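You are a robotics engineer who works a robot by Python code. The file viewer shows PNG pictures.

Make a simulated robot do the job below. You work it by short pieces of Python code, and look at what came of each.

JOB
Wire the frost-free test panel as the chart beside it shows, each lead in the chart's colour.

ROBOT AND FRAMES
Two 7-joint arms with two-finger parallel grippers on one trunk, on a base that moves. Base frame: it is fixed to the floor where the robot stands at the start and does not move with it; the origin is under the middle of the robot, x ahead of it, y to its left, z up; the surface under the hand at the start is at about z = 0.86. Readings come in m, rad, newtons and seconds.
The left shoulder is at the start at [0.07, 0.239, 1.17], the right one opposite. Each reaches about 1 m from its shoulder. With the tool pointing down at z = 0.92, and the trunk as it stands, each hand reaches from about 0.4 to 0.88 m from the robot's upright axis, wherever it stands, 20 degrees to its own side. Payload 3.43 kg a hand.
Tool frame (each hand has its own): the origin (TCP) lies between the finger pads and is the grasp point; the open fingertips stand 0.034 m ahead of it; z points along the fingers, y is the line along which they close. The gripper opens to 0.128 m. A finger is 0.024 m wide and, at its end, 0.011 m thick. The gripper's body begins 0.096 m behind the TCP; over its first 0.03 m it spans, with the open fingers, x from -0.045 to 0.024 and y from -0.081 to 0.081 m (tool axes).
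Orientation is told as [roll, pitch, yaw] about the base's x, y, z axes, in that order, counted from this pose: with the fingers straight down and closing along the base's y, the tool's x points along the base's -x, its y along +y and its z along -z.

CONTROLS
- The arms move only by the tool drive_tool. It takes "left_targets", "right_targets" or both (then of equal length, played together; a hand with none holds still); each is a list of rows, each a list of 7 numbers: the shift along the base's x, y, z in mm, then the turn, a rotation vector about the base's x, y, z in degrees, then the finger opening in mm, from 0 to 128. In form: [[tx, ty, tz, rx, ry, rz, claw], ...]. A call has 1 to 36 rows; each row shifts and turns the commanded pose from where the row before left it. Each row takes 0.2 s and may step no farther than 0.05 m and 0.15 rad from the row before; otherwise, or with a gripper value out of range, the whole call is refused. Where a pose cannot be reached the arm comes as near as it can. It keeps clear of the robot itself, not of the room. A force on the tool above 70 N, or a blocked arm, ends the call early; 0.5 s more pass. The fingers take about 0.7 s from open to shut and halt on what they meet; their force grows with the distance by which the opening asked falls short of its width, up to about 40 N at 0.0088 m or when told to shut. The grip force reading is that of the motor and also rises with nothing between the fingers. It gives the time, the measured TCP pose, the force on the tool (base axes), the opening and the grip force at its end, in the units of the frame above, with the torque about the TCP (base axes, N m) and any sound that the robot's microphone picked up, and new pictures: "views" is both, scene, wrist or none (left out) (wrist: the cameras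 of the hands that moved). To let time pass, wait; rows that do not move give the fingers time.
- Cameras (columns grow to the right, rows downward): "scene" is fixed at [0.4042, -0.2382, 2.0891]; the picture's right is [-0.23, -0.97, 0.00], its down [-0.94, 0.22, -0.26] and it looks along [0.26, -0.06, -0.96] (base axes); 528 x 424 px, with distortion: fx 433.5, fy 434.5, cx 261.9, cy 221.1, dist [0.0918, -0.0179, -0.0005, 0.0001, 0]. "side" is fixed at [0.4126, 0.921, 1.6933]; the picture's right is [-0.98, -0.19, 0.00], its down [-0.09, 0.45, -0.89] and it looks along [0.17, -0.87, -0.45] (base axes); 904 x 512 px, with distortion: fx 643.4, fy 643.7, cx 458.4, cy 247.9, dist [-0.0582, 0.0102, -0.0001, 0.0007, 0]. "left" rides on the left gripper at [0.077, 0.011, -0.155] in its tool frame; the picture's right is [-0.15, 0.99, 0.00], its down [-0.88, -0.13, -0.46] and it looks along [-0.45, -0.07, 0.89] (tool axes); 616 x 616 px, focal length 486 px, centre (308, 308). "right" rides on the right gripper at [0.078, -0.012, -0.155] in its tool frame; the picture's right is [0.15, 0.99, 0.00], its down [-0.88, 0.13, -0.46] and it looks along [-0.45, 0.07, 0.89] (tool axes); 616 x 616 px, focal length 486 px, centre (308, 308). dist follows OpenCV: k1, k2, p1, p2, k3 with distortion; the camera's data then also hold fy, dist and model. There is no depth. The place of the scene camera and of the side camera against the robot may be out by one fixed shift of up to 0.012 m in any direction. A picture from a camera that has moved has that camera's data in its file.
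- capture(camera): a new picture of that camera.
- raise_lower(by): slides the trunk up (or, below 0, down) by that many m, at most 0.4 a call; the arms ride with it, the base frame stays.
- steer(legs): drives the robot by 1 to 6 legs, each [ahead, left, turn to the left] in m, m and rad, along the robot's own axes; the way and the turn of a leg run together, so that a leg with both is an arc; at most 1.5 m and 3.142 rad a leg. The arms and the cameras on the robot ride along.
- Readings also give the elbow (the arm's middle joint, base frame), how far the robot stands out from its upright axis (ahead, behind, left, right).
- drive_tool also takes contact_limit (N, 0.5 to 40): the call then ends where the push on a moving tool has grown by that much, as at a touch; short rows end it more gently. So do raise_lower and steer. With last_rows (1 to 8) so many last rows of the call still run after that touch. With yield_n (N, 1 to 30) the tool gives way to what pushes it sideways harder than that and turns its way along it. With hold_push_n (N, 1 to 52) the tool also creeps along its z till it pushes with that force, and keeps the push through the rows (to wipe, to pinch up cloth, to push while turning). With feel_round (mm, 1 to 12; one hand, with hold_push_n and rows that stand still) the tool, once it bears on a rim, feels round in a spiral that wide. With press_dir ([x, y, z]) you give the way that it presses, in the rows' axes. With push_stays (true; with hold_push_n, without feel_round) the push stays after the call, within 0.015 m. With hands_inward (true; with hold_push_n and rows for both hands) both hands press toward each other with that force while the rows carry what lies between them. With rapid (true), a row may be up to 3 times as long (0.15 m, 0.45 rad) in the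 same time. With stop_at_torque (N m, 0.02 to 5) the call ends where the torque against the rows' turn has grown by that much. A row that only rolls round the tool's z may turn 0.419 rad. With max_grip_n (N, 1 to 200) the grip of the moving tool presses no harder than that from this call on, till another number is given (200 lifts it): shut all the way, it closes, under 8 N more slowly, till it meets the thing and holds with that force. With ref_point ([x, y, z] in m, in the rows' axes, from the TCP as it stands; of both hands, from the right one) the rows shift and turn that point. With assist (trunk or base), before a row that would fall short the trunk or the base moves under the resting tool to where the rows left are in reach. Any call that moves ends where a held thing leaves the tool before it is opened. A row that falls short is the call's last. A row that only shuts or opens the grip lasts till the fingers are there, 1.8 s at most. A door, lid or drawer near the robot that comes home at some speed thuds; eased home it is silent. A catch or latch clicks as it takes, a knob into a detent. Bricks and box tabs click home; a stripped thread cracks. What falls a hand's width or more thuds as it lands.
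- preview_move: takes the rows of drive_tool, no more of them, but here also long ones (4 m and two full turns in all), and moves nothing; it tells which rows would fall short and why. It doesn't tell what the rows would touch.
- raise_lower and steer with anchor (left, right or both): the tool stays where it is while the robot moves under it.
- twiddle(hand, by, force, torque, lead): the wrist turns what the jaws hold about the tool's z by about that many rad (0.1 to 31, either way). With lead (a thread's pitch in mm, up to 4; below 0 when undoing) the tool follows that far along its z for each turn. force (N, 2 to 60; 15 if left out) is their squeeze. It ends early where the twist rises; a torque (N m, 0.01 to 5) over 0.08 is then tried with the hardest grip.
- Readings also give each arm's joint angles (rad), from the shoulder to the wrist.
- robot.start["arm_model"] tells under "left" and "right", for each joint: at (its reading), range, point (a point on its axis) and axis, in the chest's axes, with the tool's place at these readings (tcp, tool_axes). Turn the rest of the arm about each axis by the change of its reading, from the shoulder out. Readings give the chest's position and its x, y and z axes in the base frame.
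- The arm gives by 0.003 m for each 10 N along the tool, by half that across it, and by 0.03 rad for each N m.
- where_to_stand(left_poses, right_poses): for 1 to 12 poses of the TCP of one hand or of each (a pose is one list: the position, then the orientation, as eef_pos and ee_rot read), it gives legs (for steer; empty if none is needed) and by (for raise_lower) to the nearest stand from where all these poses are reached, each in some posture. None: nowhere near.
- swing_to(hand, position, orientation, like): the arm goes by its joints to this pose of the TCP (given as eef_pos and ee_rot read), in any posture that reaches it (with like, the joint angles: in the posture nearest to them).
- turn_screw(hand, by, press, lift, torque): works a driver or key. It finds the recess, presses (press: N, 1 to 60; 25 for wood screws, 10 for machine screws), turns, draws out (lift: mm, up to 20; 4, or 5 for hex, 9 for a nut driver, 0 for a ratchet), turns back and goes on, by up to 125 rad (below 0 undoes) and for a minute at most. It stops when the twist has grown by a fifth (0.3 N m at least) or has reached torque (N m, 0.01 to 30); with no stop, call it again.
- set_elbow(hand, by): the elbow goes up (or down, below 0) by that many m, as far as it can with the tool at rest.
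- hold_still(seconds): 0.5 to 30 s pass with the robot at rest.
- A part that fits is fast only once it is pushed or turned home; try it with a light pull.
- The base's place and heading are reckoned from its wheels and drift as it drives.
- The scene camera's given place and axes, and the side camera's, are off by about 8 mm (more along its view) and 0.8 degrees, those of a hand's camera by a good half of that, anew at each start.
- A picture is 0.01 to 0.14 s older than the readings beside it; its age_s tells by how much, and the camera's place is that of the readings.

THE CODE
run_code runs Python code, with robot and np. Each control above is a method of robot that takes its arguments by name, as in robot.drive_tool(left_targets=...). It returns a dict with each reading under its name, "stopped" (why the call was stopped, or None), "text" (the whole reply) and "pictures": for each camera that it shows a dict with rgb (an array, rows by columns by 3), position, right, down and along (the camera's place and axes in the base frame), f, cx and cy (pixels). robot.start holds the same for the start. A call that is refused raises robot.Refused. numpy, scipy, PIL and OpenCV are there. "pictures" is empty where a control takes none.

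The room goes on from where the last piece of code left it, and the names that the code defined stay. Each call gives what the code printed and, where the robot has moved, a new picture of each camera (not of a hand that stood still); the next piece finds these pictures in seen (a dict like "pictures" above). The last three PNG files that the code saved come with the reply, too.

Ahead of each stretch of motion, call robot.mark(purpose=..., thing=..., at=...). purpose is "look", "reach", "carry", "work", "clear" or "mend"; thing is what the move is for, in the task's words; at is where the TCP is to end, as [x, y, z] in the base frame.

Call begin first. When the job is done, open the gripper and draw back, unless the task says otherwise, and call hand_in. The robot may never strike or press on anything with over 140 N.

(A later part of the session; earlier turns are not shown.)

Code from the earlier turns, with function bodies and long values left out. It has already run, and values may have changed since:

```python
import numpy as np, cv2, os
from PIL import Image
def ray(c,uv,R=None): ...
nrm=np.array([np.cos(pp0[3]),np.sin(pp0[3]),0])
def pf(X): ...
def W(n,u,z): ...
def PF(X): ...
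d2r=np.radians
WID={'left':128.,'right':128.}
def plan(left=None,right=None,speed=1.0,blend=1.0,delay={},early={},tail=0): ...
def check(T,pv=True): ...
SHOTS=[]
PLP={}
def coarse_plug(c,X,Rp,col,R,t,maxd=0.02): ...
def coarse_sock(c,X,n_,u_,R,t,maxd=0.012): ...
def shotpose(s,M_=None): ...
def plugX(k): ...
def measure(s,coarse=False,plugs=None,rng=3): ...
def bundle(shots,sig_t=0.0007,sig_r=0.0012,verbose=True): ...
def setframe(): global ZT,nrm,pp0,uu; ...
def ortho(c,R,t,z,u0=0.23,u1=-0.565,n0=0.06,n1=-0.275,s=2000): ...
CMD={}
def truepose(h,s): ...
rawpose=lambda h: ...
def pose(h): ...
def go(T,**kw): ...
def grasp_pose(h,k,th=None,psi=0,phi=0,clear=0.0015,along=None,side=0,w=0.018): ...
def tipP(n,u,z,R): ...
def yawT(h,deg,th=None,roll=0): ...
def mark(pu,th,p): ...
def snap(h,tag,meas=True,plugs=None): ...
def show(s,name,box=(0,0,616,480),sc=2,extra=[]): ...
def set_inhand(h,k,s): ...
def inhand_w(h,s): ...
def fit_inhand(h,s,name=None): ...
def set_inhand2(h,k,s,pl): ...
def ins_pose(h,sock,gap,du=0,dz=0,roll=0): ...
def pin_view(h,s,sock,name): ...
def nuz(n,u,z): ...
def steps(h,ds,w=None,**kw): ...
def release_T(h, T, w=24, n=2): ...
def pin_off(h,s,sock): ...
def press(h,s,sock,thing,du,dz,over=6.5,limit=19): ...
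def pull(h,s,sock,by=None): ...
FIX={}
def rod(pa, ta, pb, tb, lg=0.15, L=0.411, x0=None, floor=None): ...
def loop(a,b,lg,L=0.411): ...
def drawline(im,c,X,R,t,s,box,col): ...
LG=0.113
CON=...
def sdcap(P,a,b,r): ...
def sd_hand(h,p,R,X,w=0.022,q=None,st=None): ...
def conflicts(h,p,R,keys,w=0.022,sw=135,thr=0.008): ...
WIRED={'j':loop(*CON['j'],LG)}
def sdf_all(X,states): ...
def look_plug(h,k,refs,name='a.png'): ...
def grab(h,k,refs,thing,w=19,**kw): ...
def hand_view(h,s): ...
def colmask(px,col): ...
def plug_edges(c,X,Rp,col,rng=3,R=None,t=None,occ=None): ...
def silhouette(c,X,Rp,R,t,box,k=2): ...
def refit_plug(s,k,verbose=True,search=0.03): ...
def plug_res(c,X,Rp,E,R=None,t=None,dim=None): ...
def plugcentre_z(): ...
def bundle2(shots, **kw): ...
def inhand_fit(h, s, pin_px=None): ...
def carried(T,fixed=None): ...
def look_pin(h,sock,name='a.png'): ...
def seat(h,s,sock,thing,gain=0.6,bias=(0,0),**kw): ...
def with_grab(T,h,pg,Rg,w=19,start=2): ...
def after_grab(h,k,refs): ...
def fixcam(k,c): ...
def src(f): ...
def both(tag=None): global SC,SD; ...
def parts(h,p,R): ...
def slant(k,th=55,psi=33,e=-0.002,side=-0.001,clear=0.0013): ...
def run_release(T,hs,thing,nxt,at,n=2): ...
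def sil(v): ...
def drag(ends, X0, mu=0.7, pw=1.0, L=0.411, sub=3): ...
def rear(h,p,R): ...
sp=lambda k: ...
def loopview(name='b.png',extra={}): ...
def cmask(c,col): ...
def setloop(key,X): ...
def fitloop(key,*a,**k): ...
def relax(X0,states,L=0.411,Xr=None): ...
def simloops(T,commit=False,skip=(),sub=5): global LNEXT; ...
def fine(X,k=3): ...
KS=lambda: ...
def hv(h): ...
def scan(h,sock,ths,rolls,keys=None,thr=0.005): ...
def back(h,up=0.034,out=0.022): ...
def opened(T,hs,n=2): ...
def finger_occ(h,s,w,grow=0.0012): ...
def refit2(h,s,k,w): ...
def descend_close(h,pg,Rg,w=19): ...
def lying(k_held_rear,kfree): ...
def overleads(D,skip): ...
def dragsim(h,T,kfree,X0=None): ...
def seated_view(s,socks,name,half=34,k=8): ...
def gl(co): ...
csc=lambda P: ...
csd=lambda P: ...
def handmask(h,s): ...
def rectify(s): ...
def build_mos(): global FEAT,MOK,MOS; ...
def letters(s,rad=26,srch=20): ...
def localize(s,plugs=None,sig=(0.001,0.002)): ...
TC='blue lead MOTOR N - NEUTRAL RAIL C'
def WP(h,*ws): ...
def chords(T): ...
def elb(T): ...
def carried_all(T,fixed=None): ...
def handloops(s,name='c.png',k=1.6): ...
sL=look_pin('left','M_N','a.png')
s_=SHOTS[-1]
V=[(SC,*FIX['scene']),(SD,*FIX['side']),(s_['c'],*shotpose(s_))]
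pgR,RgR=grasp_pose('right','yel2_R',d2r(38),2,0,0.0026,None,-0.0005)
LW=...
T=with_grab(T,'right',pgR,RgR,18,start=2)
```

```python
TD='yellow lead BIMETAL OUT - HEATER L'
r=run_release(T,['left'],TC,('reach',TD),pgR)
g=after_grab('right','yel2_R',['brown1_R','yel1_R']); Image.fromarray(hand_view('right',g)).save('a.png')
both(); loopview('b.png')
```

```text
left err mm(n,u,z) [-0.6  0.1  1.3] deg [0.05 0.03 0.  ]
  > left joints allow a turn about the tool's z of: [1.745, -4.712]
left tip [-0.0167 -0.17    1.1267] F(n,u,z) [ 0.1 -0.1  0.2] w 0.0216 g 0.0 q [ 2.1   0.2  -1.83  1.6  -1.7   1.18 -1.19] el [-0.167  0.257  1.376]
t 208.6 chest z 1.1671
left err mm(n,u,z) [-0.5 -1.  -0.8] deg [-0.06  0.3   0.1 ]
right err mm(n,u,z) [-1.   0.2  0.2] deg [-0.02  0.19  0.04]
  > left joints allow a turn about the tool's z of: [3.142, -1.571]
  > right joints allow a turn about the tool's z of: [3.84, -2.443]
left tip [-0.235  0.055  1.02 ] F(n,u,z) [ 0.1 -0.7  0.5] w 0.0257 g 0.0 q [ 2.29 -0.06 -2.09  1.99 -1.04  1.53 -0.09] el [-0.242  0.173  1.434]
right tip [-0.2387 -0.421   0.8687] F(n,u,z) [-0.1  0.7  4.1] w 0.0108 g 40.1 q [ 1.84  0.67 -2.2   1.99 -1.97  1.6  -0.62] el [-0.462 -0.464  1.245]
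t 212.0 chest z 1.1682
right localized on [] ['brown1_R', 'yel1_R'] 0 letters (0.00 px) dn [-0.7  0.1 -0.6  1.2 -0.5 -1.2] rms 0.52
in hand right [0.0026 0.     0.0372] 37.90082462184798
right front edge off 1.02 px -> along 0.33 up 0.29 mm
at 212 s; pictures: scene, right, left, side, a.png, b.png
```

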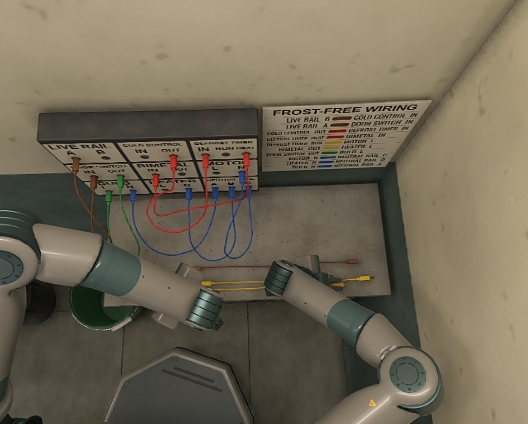

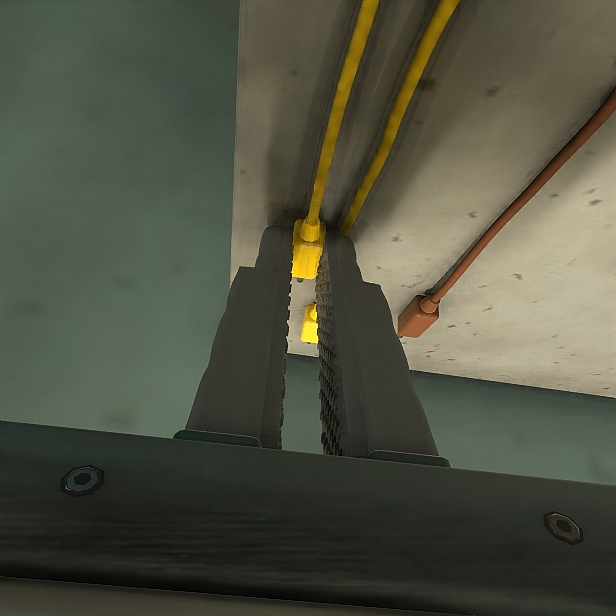

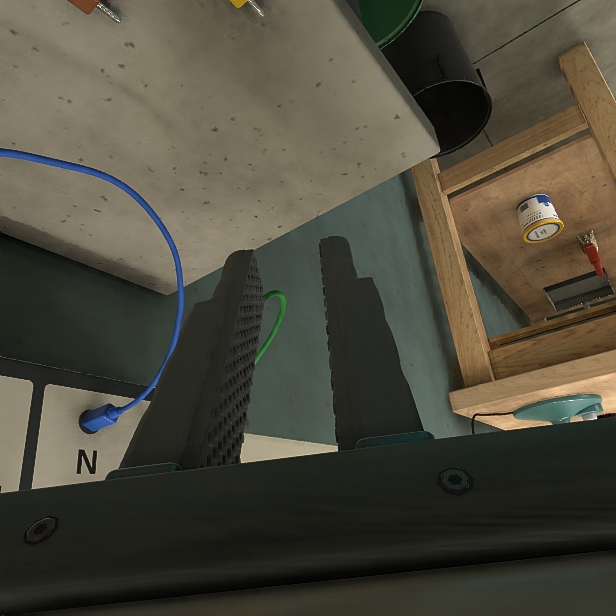

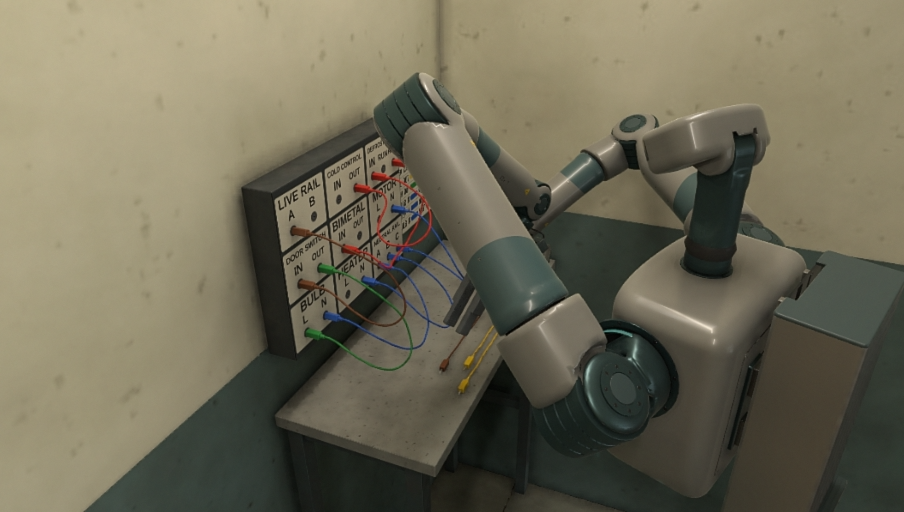

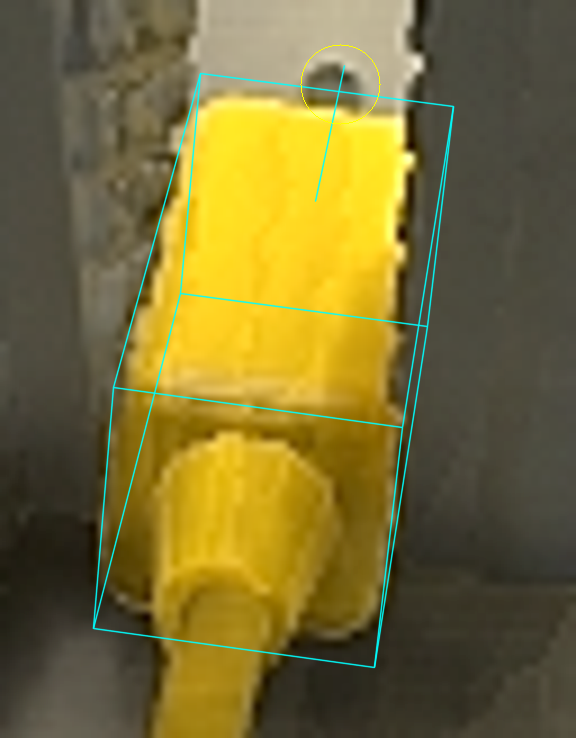

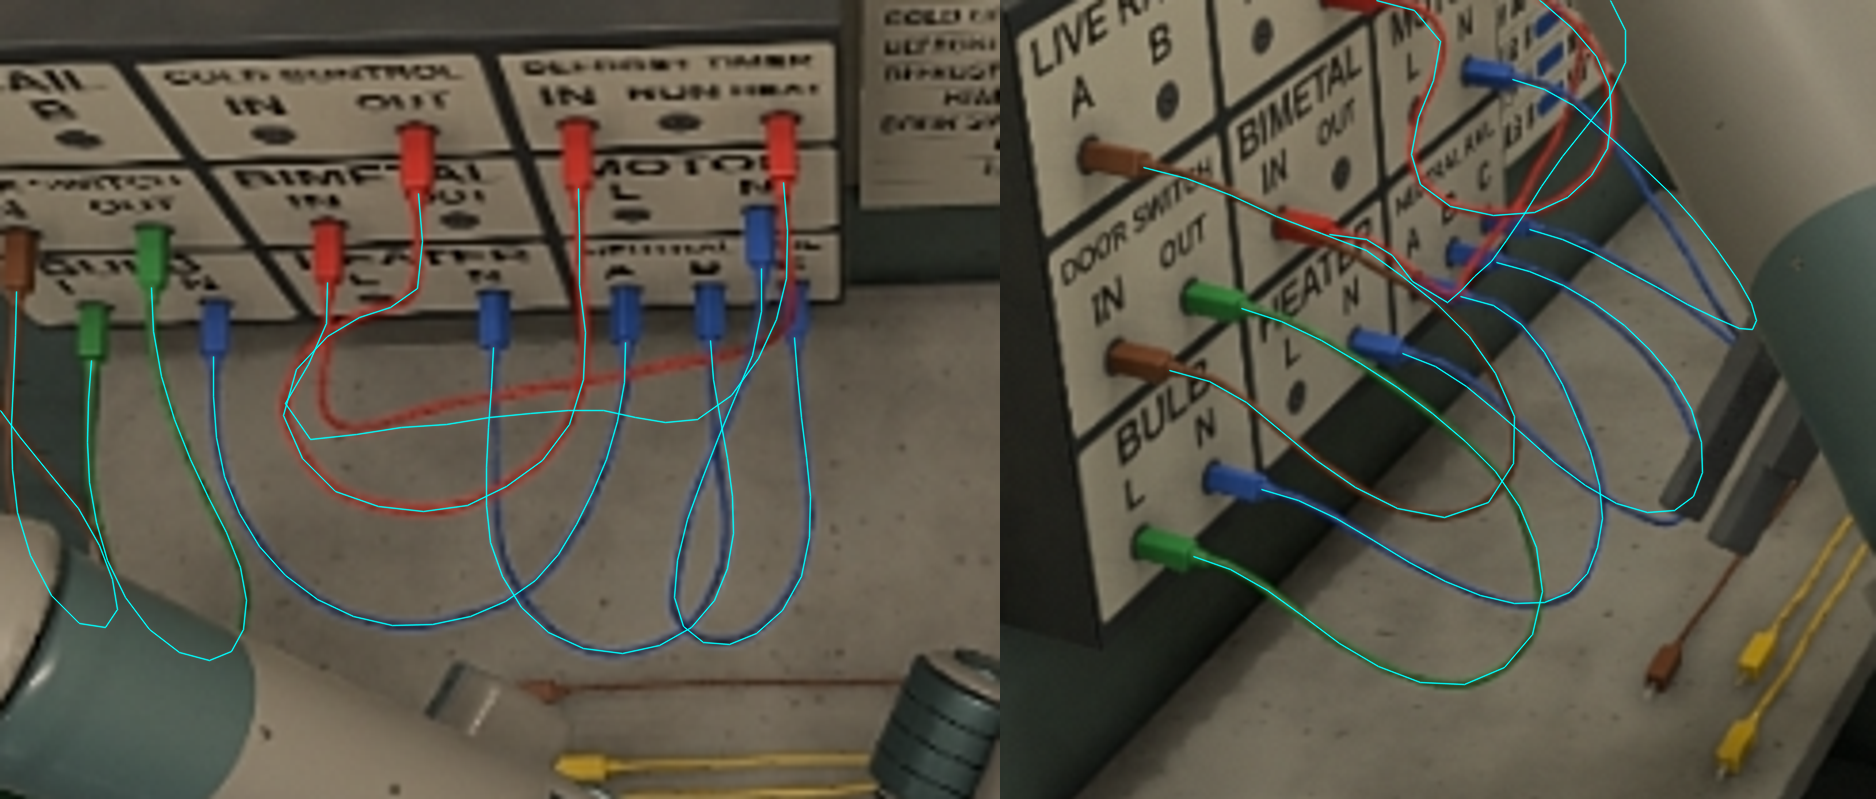

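```python
V=[(SC,*FIX['scene']),(SD,*FIX['side'])]
fitloop('g',V,[(*V[0],csc([(325,330),(323,400),(345,428),(400,420),(470,400),(570,383),(680,365),(760,348),(790,320),(790,250)])),(*V[1],csd([(1390,262),(1420,285),(1450,295),(1490,245),(1535,180),(1570,110),(1580,50),(1555,10)]))],its=8,maxd=0.004,wb=0.6)
fitloop('c',V,maxd=0.012); fitloop('j',V,maxd=0.005,wb=0.6)
for k in 'gjc': print(k,np.round(PF(WIRED[k])[::2],3).tolist())
cl=hv('left'); d=ray(cl[0],np.array([450.,395]),cl[1]); X=cl[2]+d*((W(0.03,0,0)-cl[2])@nrm)/(d@nrm); print('bench corner',pf(X))
bak=PLP['yel2_L'].copy(); pr_,Rr_=pose('right')
for tgt in ((-0.232,-0.405,0.94,-90,22),(-0.225,-0.385,0.99,-92,28),(-0.20,-0.37,1.03,-90,30),(-0.2,-0.39,0.96,-70,32)):
    PLP['yel2_L']=bak.copy(); RW=[(pr_+nuz(0,0.003,0.03),Rr_,0)]+WP('right',tgt)
    T=plan(right=RW,speed=0.6); print('--',tgt); D,pl_=dragsim('right',T,'yel2_L'); PLP['yel2_L']=pl_
    pgL,RgL=grasp_pose('left','yel2_L',d2r(44),8); phL=pgL+nuz(0,0,0.02)
    T=plan(right=RW,left=WP('left',(-0.24,0.035,0.93,76,43,0,24))+[(phL,RgL,24)],speed=0.6,delay={'left':2}); check(T,False); simloops(T)
PLP['yel2_L']=bak.copy()
```

```text
g moved up to 56 mm; out to n -0.094, low z 1.085, u -0.186..0.036
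c moved up to 17 mm; out to n -0.179, low z 0.985, u -0.188..-0.121
j moved up to 4 mm; out to n -0.147, low z 1.153, u -0.098..0.039
g [[-0.028, 0.03, 1.126], [-0.068, 0.033, 1.119], [-0.094, 0.023, 1.096], [-0.079, -0.015, 1.089], [-0.07, -0.055, 1.085], [-0.066, -0.095, 1.088], [-0.066, -0.133, 1.103], [-0.071, -0.165, 1.128], [-0.053, -0.186, 1.156], [-0.051, -0.185, 1.196], [-0.028, -0.183, 1.226]]
j [[-0.028, -0.03, 1.226], [-0.066, -0.028, 1.214], [-0.068, 0.003, 1.188], [-0.083, 0.033, 1.167], [-0.12, 0.032, 1.155], [-0.143, -0.001, 1.154], [-0.147, -0.041, 1.163], [-0.132, -0.075, 1.18], [-0.104, -0.096, 1.2], [-0.068, -0.097, 1.22], [-0.028, -0.098, 1.226]]
c [[-0.028, -0.17, 1.126], [-0.068, -0.165, 1.12], [-0.103, -0.148, 1.105], [-0.133, -0.132, 1.083], [-0.161, -0.121, 1.055], [-0.179, -0.13, 1.02], [-0.173, -0.157, 0.991], [-0.142, -0.182, 0.986], [-0.105, -0.188, 1.001], [-0.068, -0.186, 1.019], [-0.028, -0.183, 1.026]]
bench corner [0.03   1.0085 0.858 ]
-- (-0.232, -0.405, 0.94, -90, 22)
 free plug [-0.238  0.018  0.865] yaw -0 {'yel1_L': 9, 'yel1': 13} [[-0.232, -0.391, 0.94], [-0.233, -0.311, 0.928], [-0.235, -0.237, 0.891], [-0.237, -0.16, 0.866], [-0.239, -0.078, 0.861], [-0.238, 0.004, 0.864]]
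left rows 10 {'h_table': 45} jointmargin 0.17 (j2) qend [ 1.94 -0.23 -2.26  1.63 -1.    1.59  0.14]
right rows 10 {'h_table': 29, 'a_rwall': 21} jointmargin 0.37 (j3) qend [ 1.95  0.77 -2.05  1.89 -1.67  1.54 -0.85]
arm-arm min 6 mm at row 9; tips apart max 0.495
-- (-0.225, -0.385, 0.99, -92, 28)
 free plug [-0.238  0.019  0.865] yaw -0 {'yel1_L': 9, 'yel1': 10} [[-0.225, -0.371, 0.989], [-0.224, -0.294, 0.965], [-0.228, -0.229, 0.915], [-0.233, -0.157, 0.875], [-0.237, -0.077, 0.861], [-0.238, 0.005, 0.864]]
left rows 10 {'h_table': 45} jointmargin 0.17 (j2) qend [ 1.94 -0.23 -2.26  1.63 -1.    1.59  0.14]
right rows 10 {'h_table': 29, 'a_rwall': 40} jointmargin 0.35 (j6) qend [ 2.02  0.68 -2.03  1.9  -1.63  1.66 -0.76]
arm-arm min -11 mm at row 8; tips apart max 0.495
-- (-0.2, -0.37, 1.03, -90, 30)
 free plug [-0.239  0.019  0.865] yaw 4 {'yel1_L': 3, 'yel1': 8} [[-0.2, -0.356, 1.028], [-0.203, -0.281, 1.0], [-0.21, -0.219, 0.946], [-0.22, -0.153, 0.899], [-0.23, -0.076, 0.871], [-0.238, 0.005, 0.865]]
left rows 10 {'h_table': 45} jointmargin 0.18 (j2) qend [ 1.94 -0.22 -2.27  1.6  -0.95  1.59  0.16]
right rows 10 {'h_table': 29, 'a_rwall': 40} jointmargin 0.30 (j6) qend [ 2.06  0.61 -2.01  1.83 -1.6   1.7  -0.81]
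arm-arm min -9 mm at row 7; tips apart max 0.495
 loop c min gap 14 mm, max push 0 mm, end [0. 0. 0.] 
-- (-0.2, -0.39, 0.96, -70, 32)
 free plug [-0.238  0.02   0.865] yaw 1 {'yel1_L': 9, 'yel1': 12} [[-0.205, -0.377, 0.958], [-0.229, -0.303, 0.934], [-0.239, -0.235, 0.89], [-0.239, -0.158, 0.864], [-0.238, -0.076, 0.861], [-0.238, 0.006, 0.865]]
left rows 10 {'h_table': 45} jointmargin 0.17 (j2) qend [ 1.95 -0.22 -2.26  1.63 -0.98  1.58  0.15]
right rows 10 {'h_table': 29, 'a_rwall': 36} jointmargin 0.37 (j3) qend [ 2.    0.71 -2.1   2.01 -1.86  1.51 -1.  ]
arm-arm min -25 mm at row 9; tips apart max 0.495
 loop c min gap 19 mm, max push 0 mm, end [0. 0. 0.]
at 212 s; pictures: none, as the robot has not moved
```

```python
for tgt in ((-0.225,-0.408,0.93,-112,28),(-0.21,-0.40,0.95,-108,26)):
    PLP['yel2_L']=bak.copy(); RW=[(pr_+nuz(0,0.003,0.03),Rr_,0)]+WP('right',tgt)
    T=plan(right=RW,speed=0.6); print('--',tgt); D,pl_=dragsim('right',T,'yel2_L'); PLP['yel2_L']=pl_
    for th,psi in ((44,18),(40,18),(48,22)):
        pgL,RgL=grasp_pose('left','yel2_L',d2r(th),psi); phL=pgL+nuz(0,0,0.02)
        T=plan(right=RW,left=WP('left',(-0.24,0.035,0.93,88-psi-3,th-1,0,28))+[(phL,RgL,28)],speed=0.6,delay={'left':2},early={'right':2}); check(T,False); simloops(T)
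PLP['yel2_L']=bak.copy()
```

```text
-- (-0.225, -0.408, 0.93, -112, 28)
 free plug [-0.239  0.016  0.865] yaw 3 {'yel1_L': 5, 'yel1': -1} [[-0.22, -0.395, 0.929], [-0.206, -0.316, 0.914], [-0.21, -0.24, 0.884], [-0.221, -0.161, 0.865], [-0.232, -0.079, 0.861], [-0.238, 0.002, 0.864]]
left rows 11 {'h_table': 45} jointmargin 0.16 (j2) qend [ 1.94 -0.23 -2.22  1.68 -1.08  1.6   0.12]
right rows 11 {'h_table': 29, 'a_rwall': 40} jointmargin 0.33 (j6) qend [ 1.89  0.65 -2.06  1.73 -1.61  1.67 -0.53]
arm-arm min 67 mm at row 11; tips apart max 0.495
left rows 11 {'h_table': 47} jointmargin 0.18 (j2) qend [ 1.99 -0.22 -2.25  1.73 -1.06  1.5   0.1 ]
right rows 11 {'h_table': 29, 'a_rwall': 40} jointmargin 0.33 (j6) qend [ 1.89  0.65 -2.06  1.73 -1.61  1.67 -0.53]
arm-arm min 70 mm at row 11; tips apart max 0.495
left rows 11 {'h_table': 43} jointmargin 0.14 (j2) qend [ 1.88 -0.24 -2.18  1.67 -1.15  1.72  0.12]
right rows 11 {'h_table': 29, 'a_rwall': 40} jointmargin 0.33 (j6) qend [ 1.89  0.65 -2.06  1.73 -1.61  1.67 -0.53]
arm-arm min 76 mm at row 11; tips apart max 0.495
-- (-0.21, -0.4, 0.95, -108, 26)
 free plug [-0.24   0.018  0.865] yaw 7 {'yel1_L': 0, 'yel1': -3} [[-0.206, -0.386, 0.949], [-0.195, -0.308, 0.933], [-0.2, -0.235, 0.896], [-0.212, -0.158, 0.869], [-0.226, -0.078, 0.861], [-0.238, 0.004, 0.864]]
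left rows 10 {'h_table': 45} jointmargin 0.17 (j2) qend [ 1.94 -0.23 -2.23  1.66 -1.04  1.6   0.14]
right rows 10 {'h_table': 29, 'a_rwall': 40} jointmargin 0.35 (j6) qend [ 1.92  0.64 -2.04  1.71 -1.59  1.66 -0.61]
arm-arm min 54 mm at row 10; tips apart max 0.495
left rows 10 {'h_table': 47} jointmargin 0.19 (j2) qend [ 1.99 -0.21 -2.26  1.7  -1.02  1.5   0.12]
right rows 10 {'h_table': 29, 'a_rwall': 40} jointmargin 0.35 (j6) qend [ 1.92  0.64 -2.04  1.71 -1.59  1.66 -0.61]
arm-arm min 57 mm at row 10; tips apart max 0.495
left rows 10 {'h_table': 43} jointmargin 0.15 (j2) qend [ 1.88 -0.24 -2.19  1.64 -1.11  1.71  0.14]
right rows 10 {'h_table': 29, 'a_rwall': 40} jointmargin 0.35 (j6) qend [ 1.92  0.64 -2.04  1.71 -1.59  1.66 -0.61]
arm-arm min 66 mm at row 10; tips apart max 0.495
at 212 s; pictures: none, as the robot has not moved
```

```python
RW=[(pr_+nuz(0,0.003,0.03),Rr_,0)]+WP('right',(-0.235,-0.408,0.93,-104,28))
T=plan(right=RW,speed=0.6); D,pl_=dragsim('right',T,'yel2_L'); PLP['yel2_L']=pl_
pgL,RgL=grasp_pose('left','yel2_L',d2r(46),19); phL=pgL+nuz(0,0,0.02)
T=plan(right=RW,left=WP('left',(-0.24,0.035,0.93,67,44,0,28))+[(phL,RgL,28)],speed=0.6,delay={'left':1},early={'right':2}); check(T); simloops(T)
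mark('reach',TD,phL); r=go(T)
s=look_plug('left','yel2_L',['brown1_L'],None); refit2('left',s,'yel2_L',0.028); show(s,'a.png',(58,0,458,320),2.5)
```

```text
free plug [-0.238  0.018  0.865] yaw -1 {'yel1_L': 9, 'yel1': 8} [[-0.232, -0.394, 0.929], [-0.222, -0.315, 0.914], [-0.226, -0.239, 0.882], [-0.234, -0.16, 0.863], [-0.239, -0.078, 0.861], [-0.239, 0.004, 0.865]]
left rows 9 {'h_table': 44} jointmargin 0.15 (j2) qend [ 1.92 -0.24 -2.21  1.71 -1.13  1.64  0.1 ]
right rows 9 {'h_table': 29, 'a_rwall': 39} jointmargin 0.37 (j6) qend [ 1.91  0.69 -2.07  1.83 -1.66  1.64 -0.61]
arm-arm min 46 mm at row 9; tips apart max 0.495
preview: every row is in reach
left err mm(n,u,z) [-0.8 -2.2  0.4] deg [-0.03  0.16  0.11]
right err mm(n,u,z) [2.2 1.1 0.6] deg [-0.02  0.4  -0.04]
  > left joints allow a turn about the tool's z of: [3.142, -1.745]
  > right joints allow a turn about the tool's z of: [3.665, -2.269]
left tip [-0.2383  0.019   0.8888] F(n,u,z) [-0.1  0.4  0.3] w 0.0282 g 0.1 q [ 1.9  -0.22 -2.16  1.72 -1.16  1.69  0.14] el [-0.202  0.086  1.281]
right tip [-0.235 -0.408  0.93 ] F(n,u,z) [-0.7 -0.6  0.4] w 0.0108 g 39.8 q [ 1.92  0.69 -2.06  1.84 -1.66  1.66 -0.6 ] el [-0.471 -0.462  1.273]
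t 214.4 chest z 1.1669
left localized on [] ['brown1_L'] 0 letters (0.00 px) dn [ 4.1 -1.4  0.2 -0.1 -0.5 -1.4] rms 0.72
yel2_L moved n,u mm [2.7 2.2] yaw to table -0.9 pts 58 rms 0.49 at [-0.2356  0.0203]
yel2_L refit n,u mm [ 0. -0.] yaw -0.9 pts 58 rms 0.53 at [-0.2356  0.0203]
at 214 s; pictures: scene, right, left, side, a.png
```

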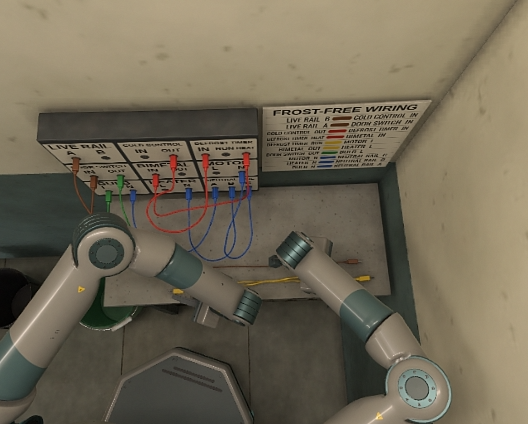

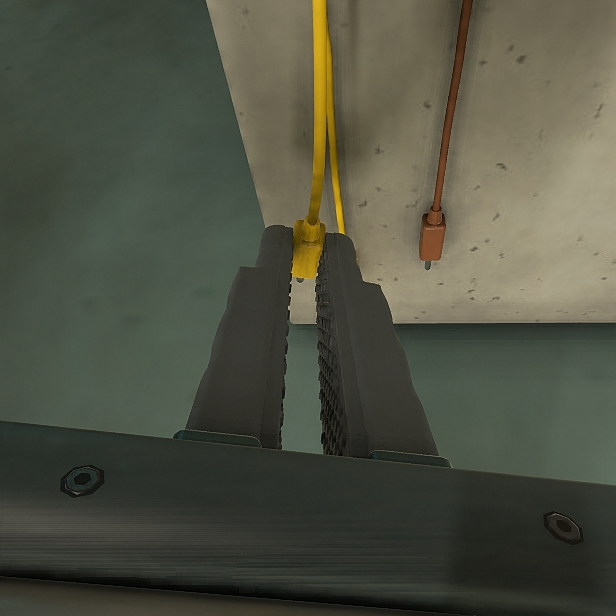

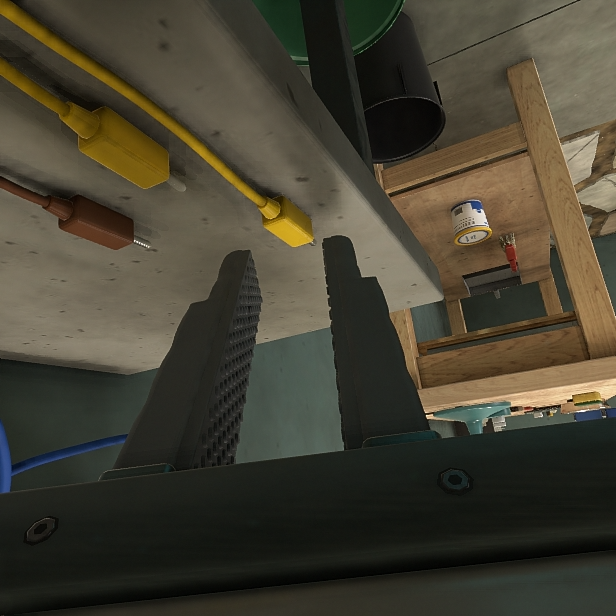

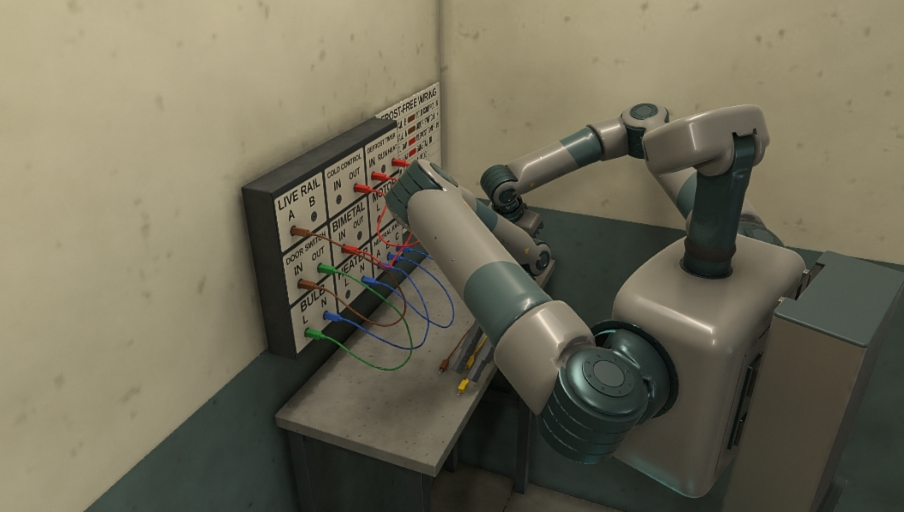

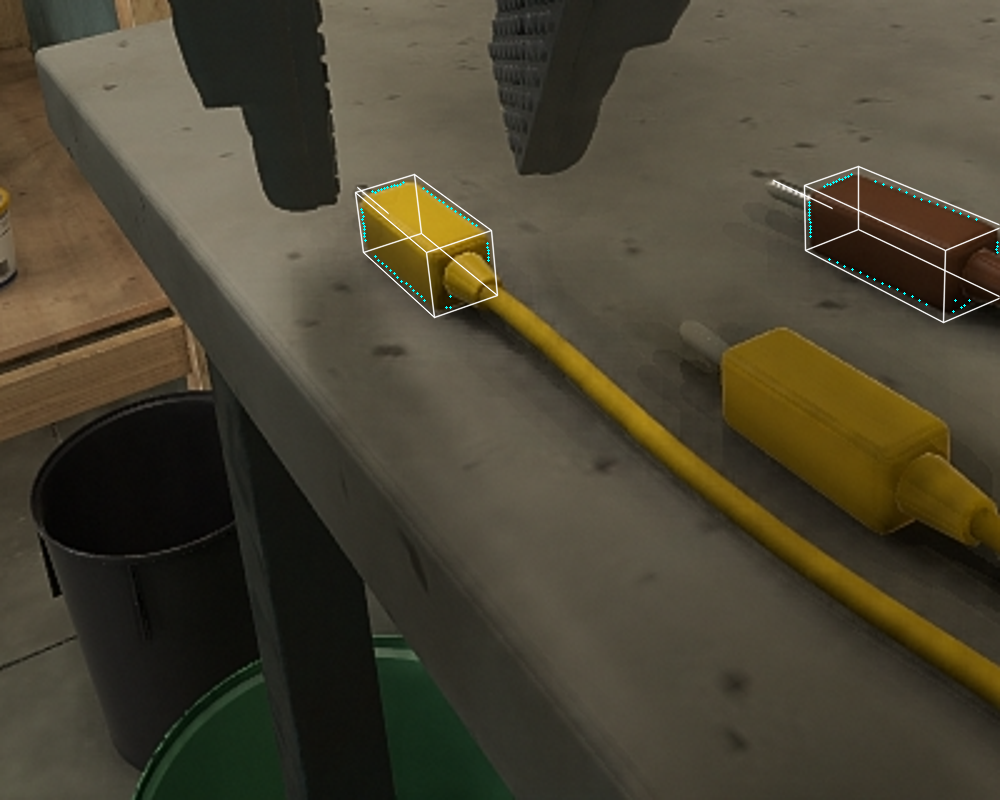

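```python
localize(s,['yel1_L']); refit_plug(s,'yel2_L',search=0.005); refit2('left',s,'yel2_L',0.028); refit_plug(s,'brown1_L',search=0.01); CMD['left']=truepose('left',s)
assert np.abs(s['dn'][:3]).max()<0.003
g=grab('left','yel2_L',['yel1_L','brown1_L'],TD,w=26,th=d2r(46),psi=18,clear=0.0012,along=0.0024)
inhand_fit('left',g); Image.fromarray(hand_view('left',g)).save('a.png')
```

```text
left localized on [] ['yel1_L'] 0 letters (0.00 px) dn [ 1.6 -0.4  0.7 -0.3 -0.7 -0.5] rms 0.43
yel2_L moved n,u mm [-2.4  1.5] yaw to table -0.6 pts 58 rms 0.56 at [-0.238   0.0218]
yel2_L refit n,u mm [0. 0.] yaw -0.6 pts 57 rms 0.54 at [-0.238   0.0218]
brown1_L moved n,u mm [-2.1  1.1] yaw to table 3.2 pts 56 rms 0.24 at [-0.1773 -0.0262]
clear {'panel': 206, 'wall': 260, 'rwall': 349, 'table': 24}
left err mm(n,u,z) [ 0.8 -1.   1.6] deg [ 0.33  0.32 -0.07]
  > left joints allow a turn about the tool's z of: [3.142, -1.745]
left tip [-0.238   0.0242  0.8685] F(n,u,z) [0.  0.3 0.3] w 0.0108 g 40.2 q [ 1.86 -0.22 -2.19  1.71 -1.17  1.67  0.15] el [-0.196  0.088  1.267]
t 216.1 chest z 1.1669
left localized on [] ['yel1_L', 'brown1_L'] 0 letters (0.00 px) dn [ 0.8 -0.2  0.5 -0.5  0.   0.3] rms 0.32
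in hand left [0.0055 0.     0.0351] 46.270351066271544
left front edge off 1.73 px -> along 0.46 up 0.60 mm
at 217 s; pictures: scene, left, side, a.png
```

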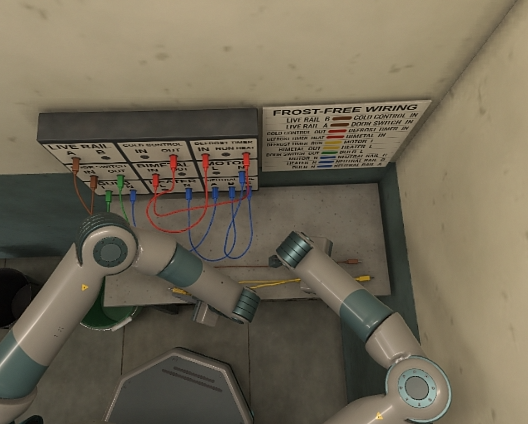

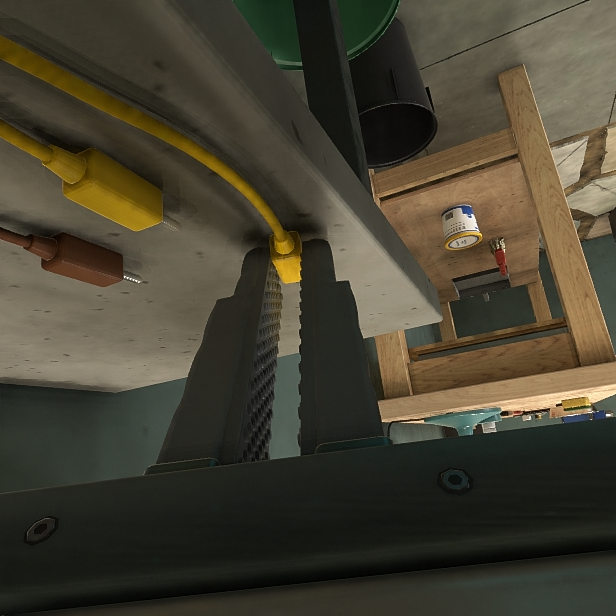

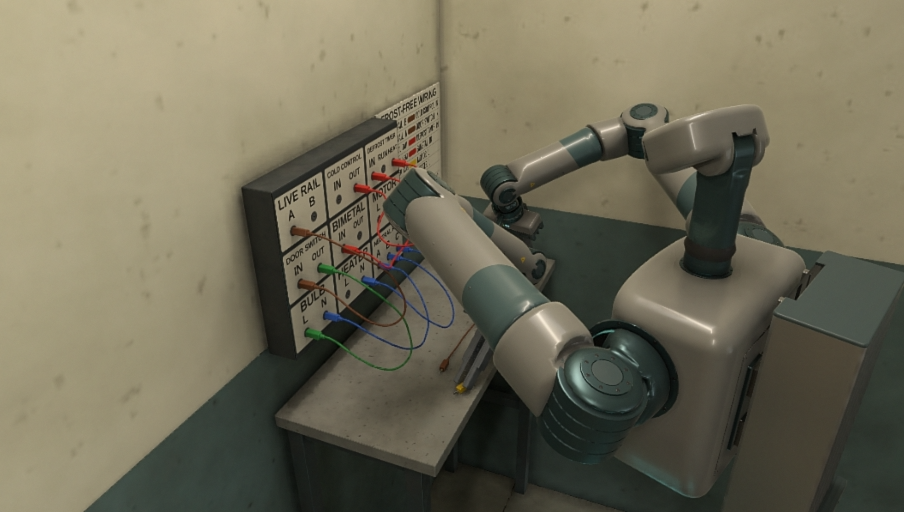

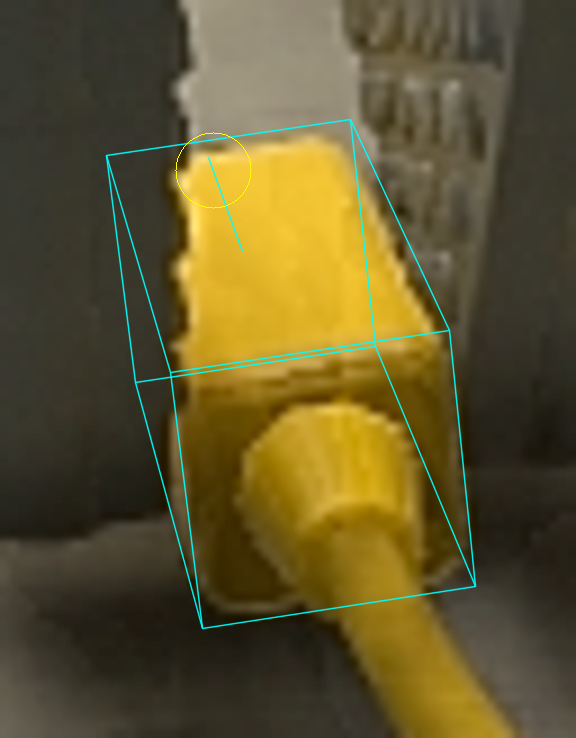

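```python
RW=WP('right',(-0.235,-0.385,1.0,-88,32),(-0.235,-0.30,1.10,-58,34),(-0.215,-0.20,1.18,-25,34,8),(-0.18,-0.125,1.215,-8,36,18))
for roll in (-18,-8,5,20):
    pA,RA=ins_pose('left','H_L',0.006,roll=roll)
    LW=WP('left',(-0.228,0.025,0.94,66,42),(-0.195,0.03,1.0,36,40,roll*.3),(-0.10,0.03,1.005,6,46,roll))+[(pA,RA,0)]
    T=plan(left=LW,right=RW,speed=0.8); print('--',roll); check(T,False)
    pF=ins_pose('left','H_L',-0.0136,roll=roll); T2={'left':T['left']+[(pF[0],pF[1],0)],'right':T['right']+T['right'][-1:]}; simloops(T2)
    print('  j ->',np.round(PF(LNEXT['j'])[2:-2:3],3).tolist())
Xc=carried(T); print(chords(T),elb(T),overleads(carried_all(T)[1:],'yel2'))
```

```text
-- -18
left rows 19 {'h_panel': 47, 'h_table': 25} jointmargin 0.16 (j4) qend [ 2.19  0.45 -2.2   2.26 -2.21  1.24 -0.66]
right rows 19 {'a_rwall': 37} jointmargin 0.29 (j4) qend [ 2.18  0.72 -1.55  2.12 -1.47  1.22 -1.75]
arm-arm min -7 mm at row 6; tips apart max 0.433
 loop j min gap -1 mm, max push 34 mm, end [-11.   7.  24.] 17:l.body/0 18:l.body/2 19:l.body/21 20:l.body/32
 loop e min gap 8 mm, max push 0 mm, end [0. 0. 0.] 
 loop g min gap 0 mm, max push 2 mm, end [-0. -2.  1.] 19:l.fing/0 20:l.fing/0
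 loop h min gap -1 mm, max push 13 mm, end [-2.  2.  1.] 17:l.body/0 18:l.body/8 19:l.body/12 20:l.body/3
  j -> [[-0.067, -0.027, 1.218], [-0.079, 0.026, 1.189], [-0.131, 0.039, 1.179], [-0.156, -0.014, 1.18], [-0.138, -0.07, 1.194], [-0.087, -0.096, 1.214]]
-- -8
left rows 19 {'h_panel': 47, 'h_table': 25} jointmargin 0.19 (j2) qend [ 2.18  0.38 -2.16  2.19 -2.07  1.32 -0.83]
right rows 19 {'a_rwall': 37} jointmargin 0.29 (j4) qend [ 2.18  0.72 -1.55  2.12 -1.47  1.22 -1.75]
arm-arm min -13 mm at row 6; tips apart max 0.433
 loop j min gap -1 mm, max push 34 mm, end [-1.  9. 33.] 17:l.box/0 18:l.body/3 19:l.box/23 20:l.box/31
 loop e min gap 14 mm, max push 0 mm, end [0. 0. 0.] 
 loop g min gap -1 mm, max push 36 mm, end [-9. -1. 35.] 18:l.fing/3 19:l.fing/11 20:l.fing/25
 loop h min gap 13 mm, max push 0 mm, end [0. 0. 0.] 
  j -> [[-0.066, -0.027, 1.217], [-0.071, 0.027, 1.191], [-0.121, 0.041, 1.186], [-0.15, -0.012, 1.188], [-0.138, -0.071, 1.199], [-0.088, -0.098, 1.216]]
-- 5
left rows 19 {'h_panel': 47, 'h_table': 25} jointmargin 0.19 (j2) qend [ 2.17  0.28 -2.14  2.09 -1.93  1.44 -1.02]
right rows 19 {'a_rwall': 37} jointmargin 0.29 (j4) qend [ 2.18  0.72 -1.55  2.12 -1.47  1.22 -1.75]
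arm-arm min -19 mm at row 7; tips apart max 0.433
 loop j min gap -2 mm, max push 55 mm, end [ 2. 20. 52.] 17:l.box/4 18:l.box/23 19:l.box/37 20:l.wrist/36
 loop g min gap -1 mm, max push 37 mm, end [-21.   8.  -6.] 18:l.fing/0 19:l.fing/8 20:l.fing/22
  j -> [[-0.066, -0.025, 1.218], [-0.068, 0.032, 1.197], [-0.117, 0.051, 1.2], [-0.146, -0.001, 1.208], [-0.137, -0.061, 1.213], [-0.089, -0.094, 1.221]]
-- 20
left rows 19 {'h_panel': 47, 'h_table': 25} jointmargin 0.19 (j2) qend [ 2.13  0.17 -2.13  1.98 -1.82  1.58 -1.21]
right rows 19 {'a_rwall': 37} jointmargin 0.29 (j4) qend [ 2.18  0.72 -1.55  2.12 -1.47  1.22 -1.75]
arm-arm min -27 mm at row 7; tips apart max 0.433
 loop j min gap -2 mm, max push 46 mm, end [-1. 20. 42.] 17:l.box/2 18:l.box/20 19:l.wrist/19 20:l.wrist/25
 loop g min gap -1 mm, max push 37 mm, end [-5. -9. 33.] 18:l.fing/2 19:l.fing/11 20:l.fing/24
  j -> [[-0.066, -0.025, 1.217], [-0.07, 0.031, 1.192], [-0.119, 0.049, 1.19], [-0.148, -0.001, 1.199], [-0.137, -0.06, 1.211], [-0.089, -0.093, 1.221]]
 carried cable: height over table [6, 15, 26, 43, 57, 68, 80, 93, 107, 118, 125, 129, 133, 136, 138, 141, 147, 156, 162, 164] max chord 0.408 {}
[408, 405, 398, 389, 379, 368, 356, 345, 334, 324, 315, 309, 304, 300, 298, 293, 288, 283, 281, 280] [38, 39, 41, 43, 46, 49, 52, 55, 58, 59, 59, 57, 56, 54, 53, 51, 51, 51, 51, 51] {}
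at 217 s; pictures: none, as the robot has not moved
```

```python
roll=-15; pA,RA=ins_pose('left','H_L',0.006,roll=roll)
LW=WP('left',(-0.222,0.022,0.94,60,42),(-0.185,0.025,1.0,30,41,-6),(-0.10,0.03,1.005,5,46,roll))+[(pA,RA,0)]
for RW,e_ in ((WP('right',(-0.225,-0.375,1.0,-92,28),(-0.215,-0.30,1.11,-62,30),(-0.205,-0.20,1.19,-25,33,8),(-0.18,-0.125,1.235,-8,36,18)),4),(WP('right',(-0.22,-0.365,1.02,-92,28),(-0.21,-0.29,1.13,-62,30),(-0.205,-0.20,1.2,-25,33,8),(-0.18,-0.125,1.235,-8,36,18)),6)):
    T=plan(left=LW,right=RW,speed=0.85,early={'left':e_}); check(T,False); simloops(T); Xc=carried(T); print(chords(T),elb(T),overleads(carried_all(T)[1:],'yel2'))
```

```text
left rows 19 {'h_panel': 47, 'h_table': 25} jointmargin 0.17 (j4) qend [ 2.2   0.42 -2.19  2.24 -2.17  1.25 -0.71]
right rows 19 {'a_rwall': 37} jointmargin 0.31 (j6) qend [ 2.19  0.71 -1.5   2.08 -1.44  1.26 -1.77]
arm-arm min 21 mm at row 5; tips apart max 0.433
 loop j min gap -1 mm, max push 30 mm, end [-2.  9. 29.] 14:l.body/0 15:l.body/22 16:l.body/30 17:l.body/30 18:l.body/30 19:l.body/30
 loop g min gap 1 mm, max push 1 mm, end [-1.  1.  1.] 15:l.fing/0 16:l.fing/1 17:l.fing/1 18:l.fing/1 19:l.fing/1
 loop h min gap 0 mm, max push 5 mm, end [-1.  5. -1.] 13:l.body/0 14:l.body/1 15:l.body/4 16:l.body/5 17:l.body/5 18:l.body/5 19:l.body/5
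 carried cable: height over table [6, 14, 25, 42, 60, 76, 93, 110, 123, 131, 135, 138, 144, 155, 163, 166, 166, 166, 166, 166] max chord 0.408 {}
[408, 402, 389, 374, 363, 352, 343, 333, 326, 321, 318, 317, 318, 322, 322, 317, 308, 299, 295, 294] [38, 40, 43, 48, 52, 55, 59, 63, 65, 66, 64, 62, 60, 58, 56, 54, 54, 54, 54, 54] {}
left rows 21 {'h_panel': 47, 'h_table': 25} jointmargin 0.17 (j4) qend [ 2.2   0.42 -2.19  2.24 -2.17  1.25 -0.71]
right rows 21 {'a_rwall': 37} jointmargin 0.29 (j6) qend [ 2.18  0.71 -1.49  2.08 -1.44  1.27 -1.77]
arm-arm min 36 mm at row 5; tips apart max 0.433
 loop j min gap -1 mm, max push 30 mm, end [-2.  9. 29.] 14:l.body/0 15:l.body/22 16:l.body/30 17:l.body/30 18:l.body/30 19:l.body/30 20:l.body/30 21:l.body/30
 loop g min gap 1 mm, max push 1 mm, end [-1.  1.  1.] 15:l.fing/0 16:l.fing/1 17:l.fing/1 18:l.fing/1 19:l.fing/1 20:l.fing/1 21:l.fing/1
 loop h min gap 0 mm, max push 5 mm, end [-1.  5. -1.] 13:l.body/0 14:l.body/1 15:l.body/4 16:l.body/5 17:l.body/5 18:l.body/5 19:l.body/5 20:l.body/5 21:l.body/5
 carried cable: height over table [6, 14, 25, 42, 59, 76, 92, 109, 122, 131, 136, 139, 144, 156, 163, 166, 166, 166, 166, 166, 166, 166] max chord 0.408 {}
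[408, 402, 390, 377, 365, 355, 346, 337, 331, 327, 327, 327, 329, 333, 334, 333, 327, 319, 309, 300, 296, 294] [38, 40, 44, 50, 55, 60, 64, 68, 72, 74, 74, 72, 69, 66, 63, 60, 57, 55, 54, 54, 54, 54] {}
at 217 s; pictures: none, as the robot has not moved
```

```python
import inspect
check(T,True); print(chords(T)); print(elb(T))
```

```text
left rows 21 {'h_panel': 47, 'h_table': 25} jointmargin 0.17 (j4) qend [ 2.2   0.42 -2.19  2.24 -2.17  1.25 -0.71]
right rows 21 {'a_rwall': 37} jointmargin 0.29 (j6) qend [ 2.18  0.71 -1.49  2.08 -1.44  1.27 -1.77]
arm-arm min 36 mm at row 5; tips apart max 0.433
preview: every row is in reach
[408, 402, 390, 377, 365, 355, 346, 337, 331, 327, 327, 327, 329, 333, 334, 333, 327, 319, 309, 300, 296, 294]
[38, 40, 44, 50, 55, 60, 64, 68, 72, 74, 74, 72, 69, 66, 63, 60, 57, 55, 54, 54, 54, 54]
at 217 s; pictures: scene, side
```

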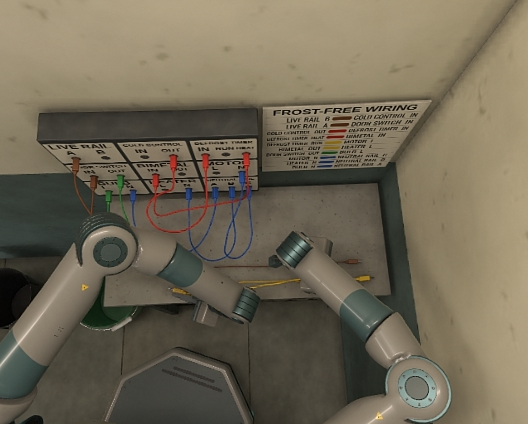

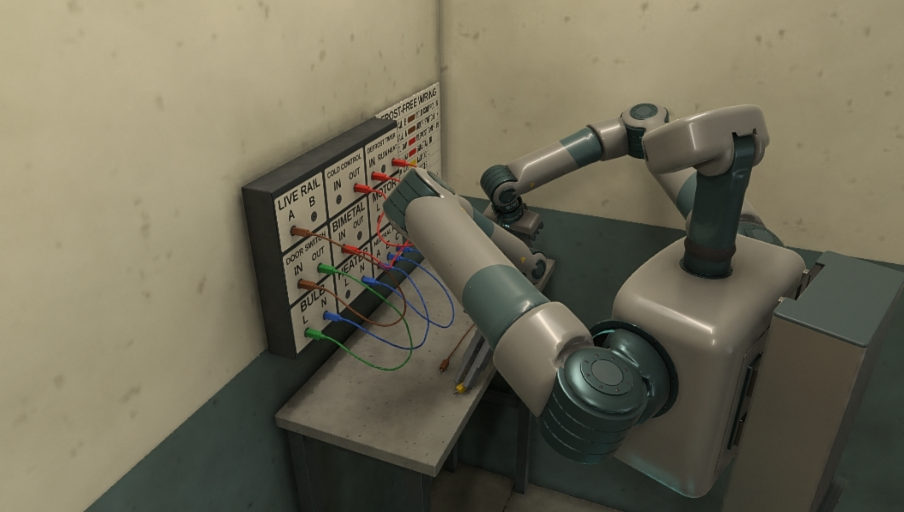

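```python
TD='yellow lead BIMETAL OUT - HEATER L'
mark('carry',TD,pA); r=go(T)
sL=look_pin('left','H_L','a.png')
```

```text
left err mm(n,u,z) [-0.4  0.5 -0.6] deg [0.03 0.04 0.56]
right err mm(n,u,z) [ 0.4  0.3 -0.5] deg [-0.24 -0.04  0.04]
  > left joints allow a turn about the tool's z of: [2.443, -4.363]
  > right joints allow a turn about the tool's z of: [5.236, -1.222]
left tip [-0.0315  0.0311  1.0298] F(n,u,z) [-0.5  0.4 -1. ] w 0.0108 g 39.8 q [ 2.21  0.42 -2.2   2.25 -2.17  1.25 -0.69] el [-0.168  0.36   1.391]
right tip [-0.18  -0.125  1.235] F(n,u,z) [-0.3  0.1 -0.8] w 0.0108 g 40.2 q [ 2.19  0.71 -1.49  2.09 -1.45  1.27 -1.76] el [-0.528 -0.445  1.374]
t 221.6 chest z 1.1683
left localized on [] [] 3 letters (0.08 px) dn [-1.3  0.9  0.2 -1.   0.2  0.3] rms 0.52
left front edge off 2.11 px -> along 0.56 up 0.74 mm
left pin tip - socket (n,u,z) mm [-5.25  1.72 -1.49] axis yaw,pitch deg [0.4 0.1] box [267 218 327 308]
at 222 s; pictures: scene, right, left, side, a.png
```

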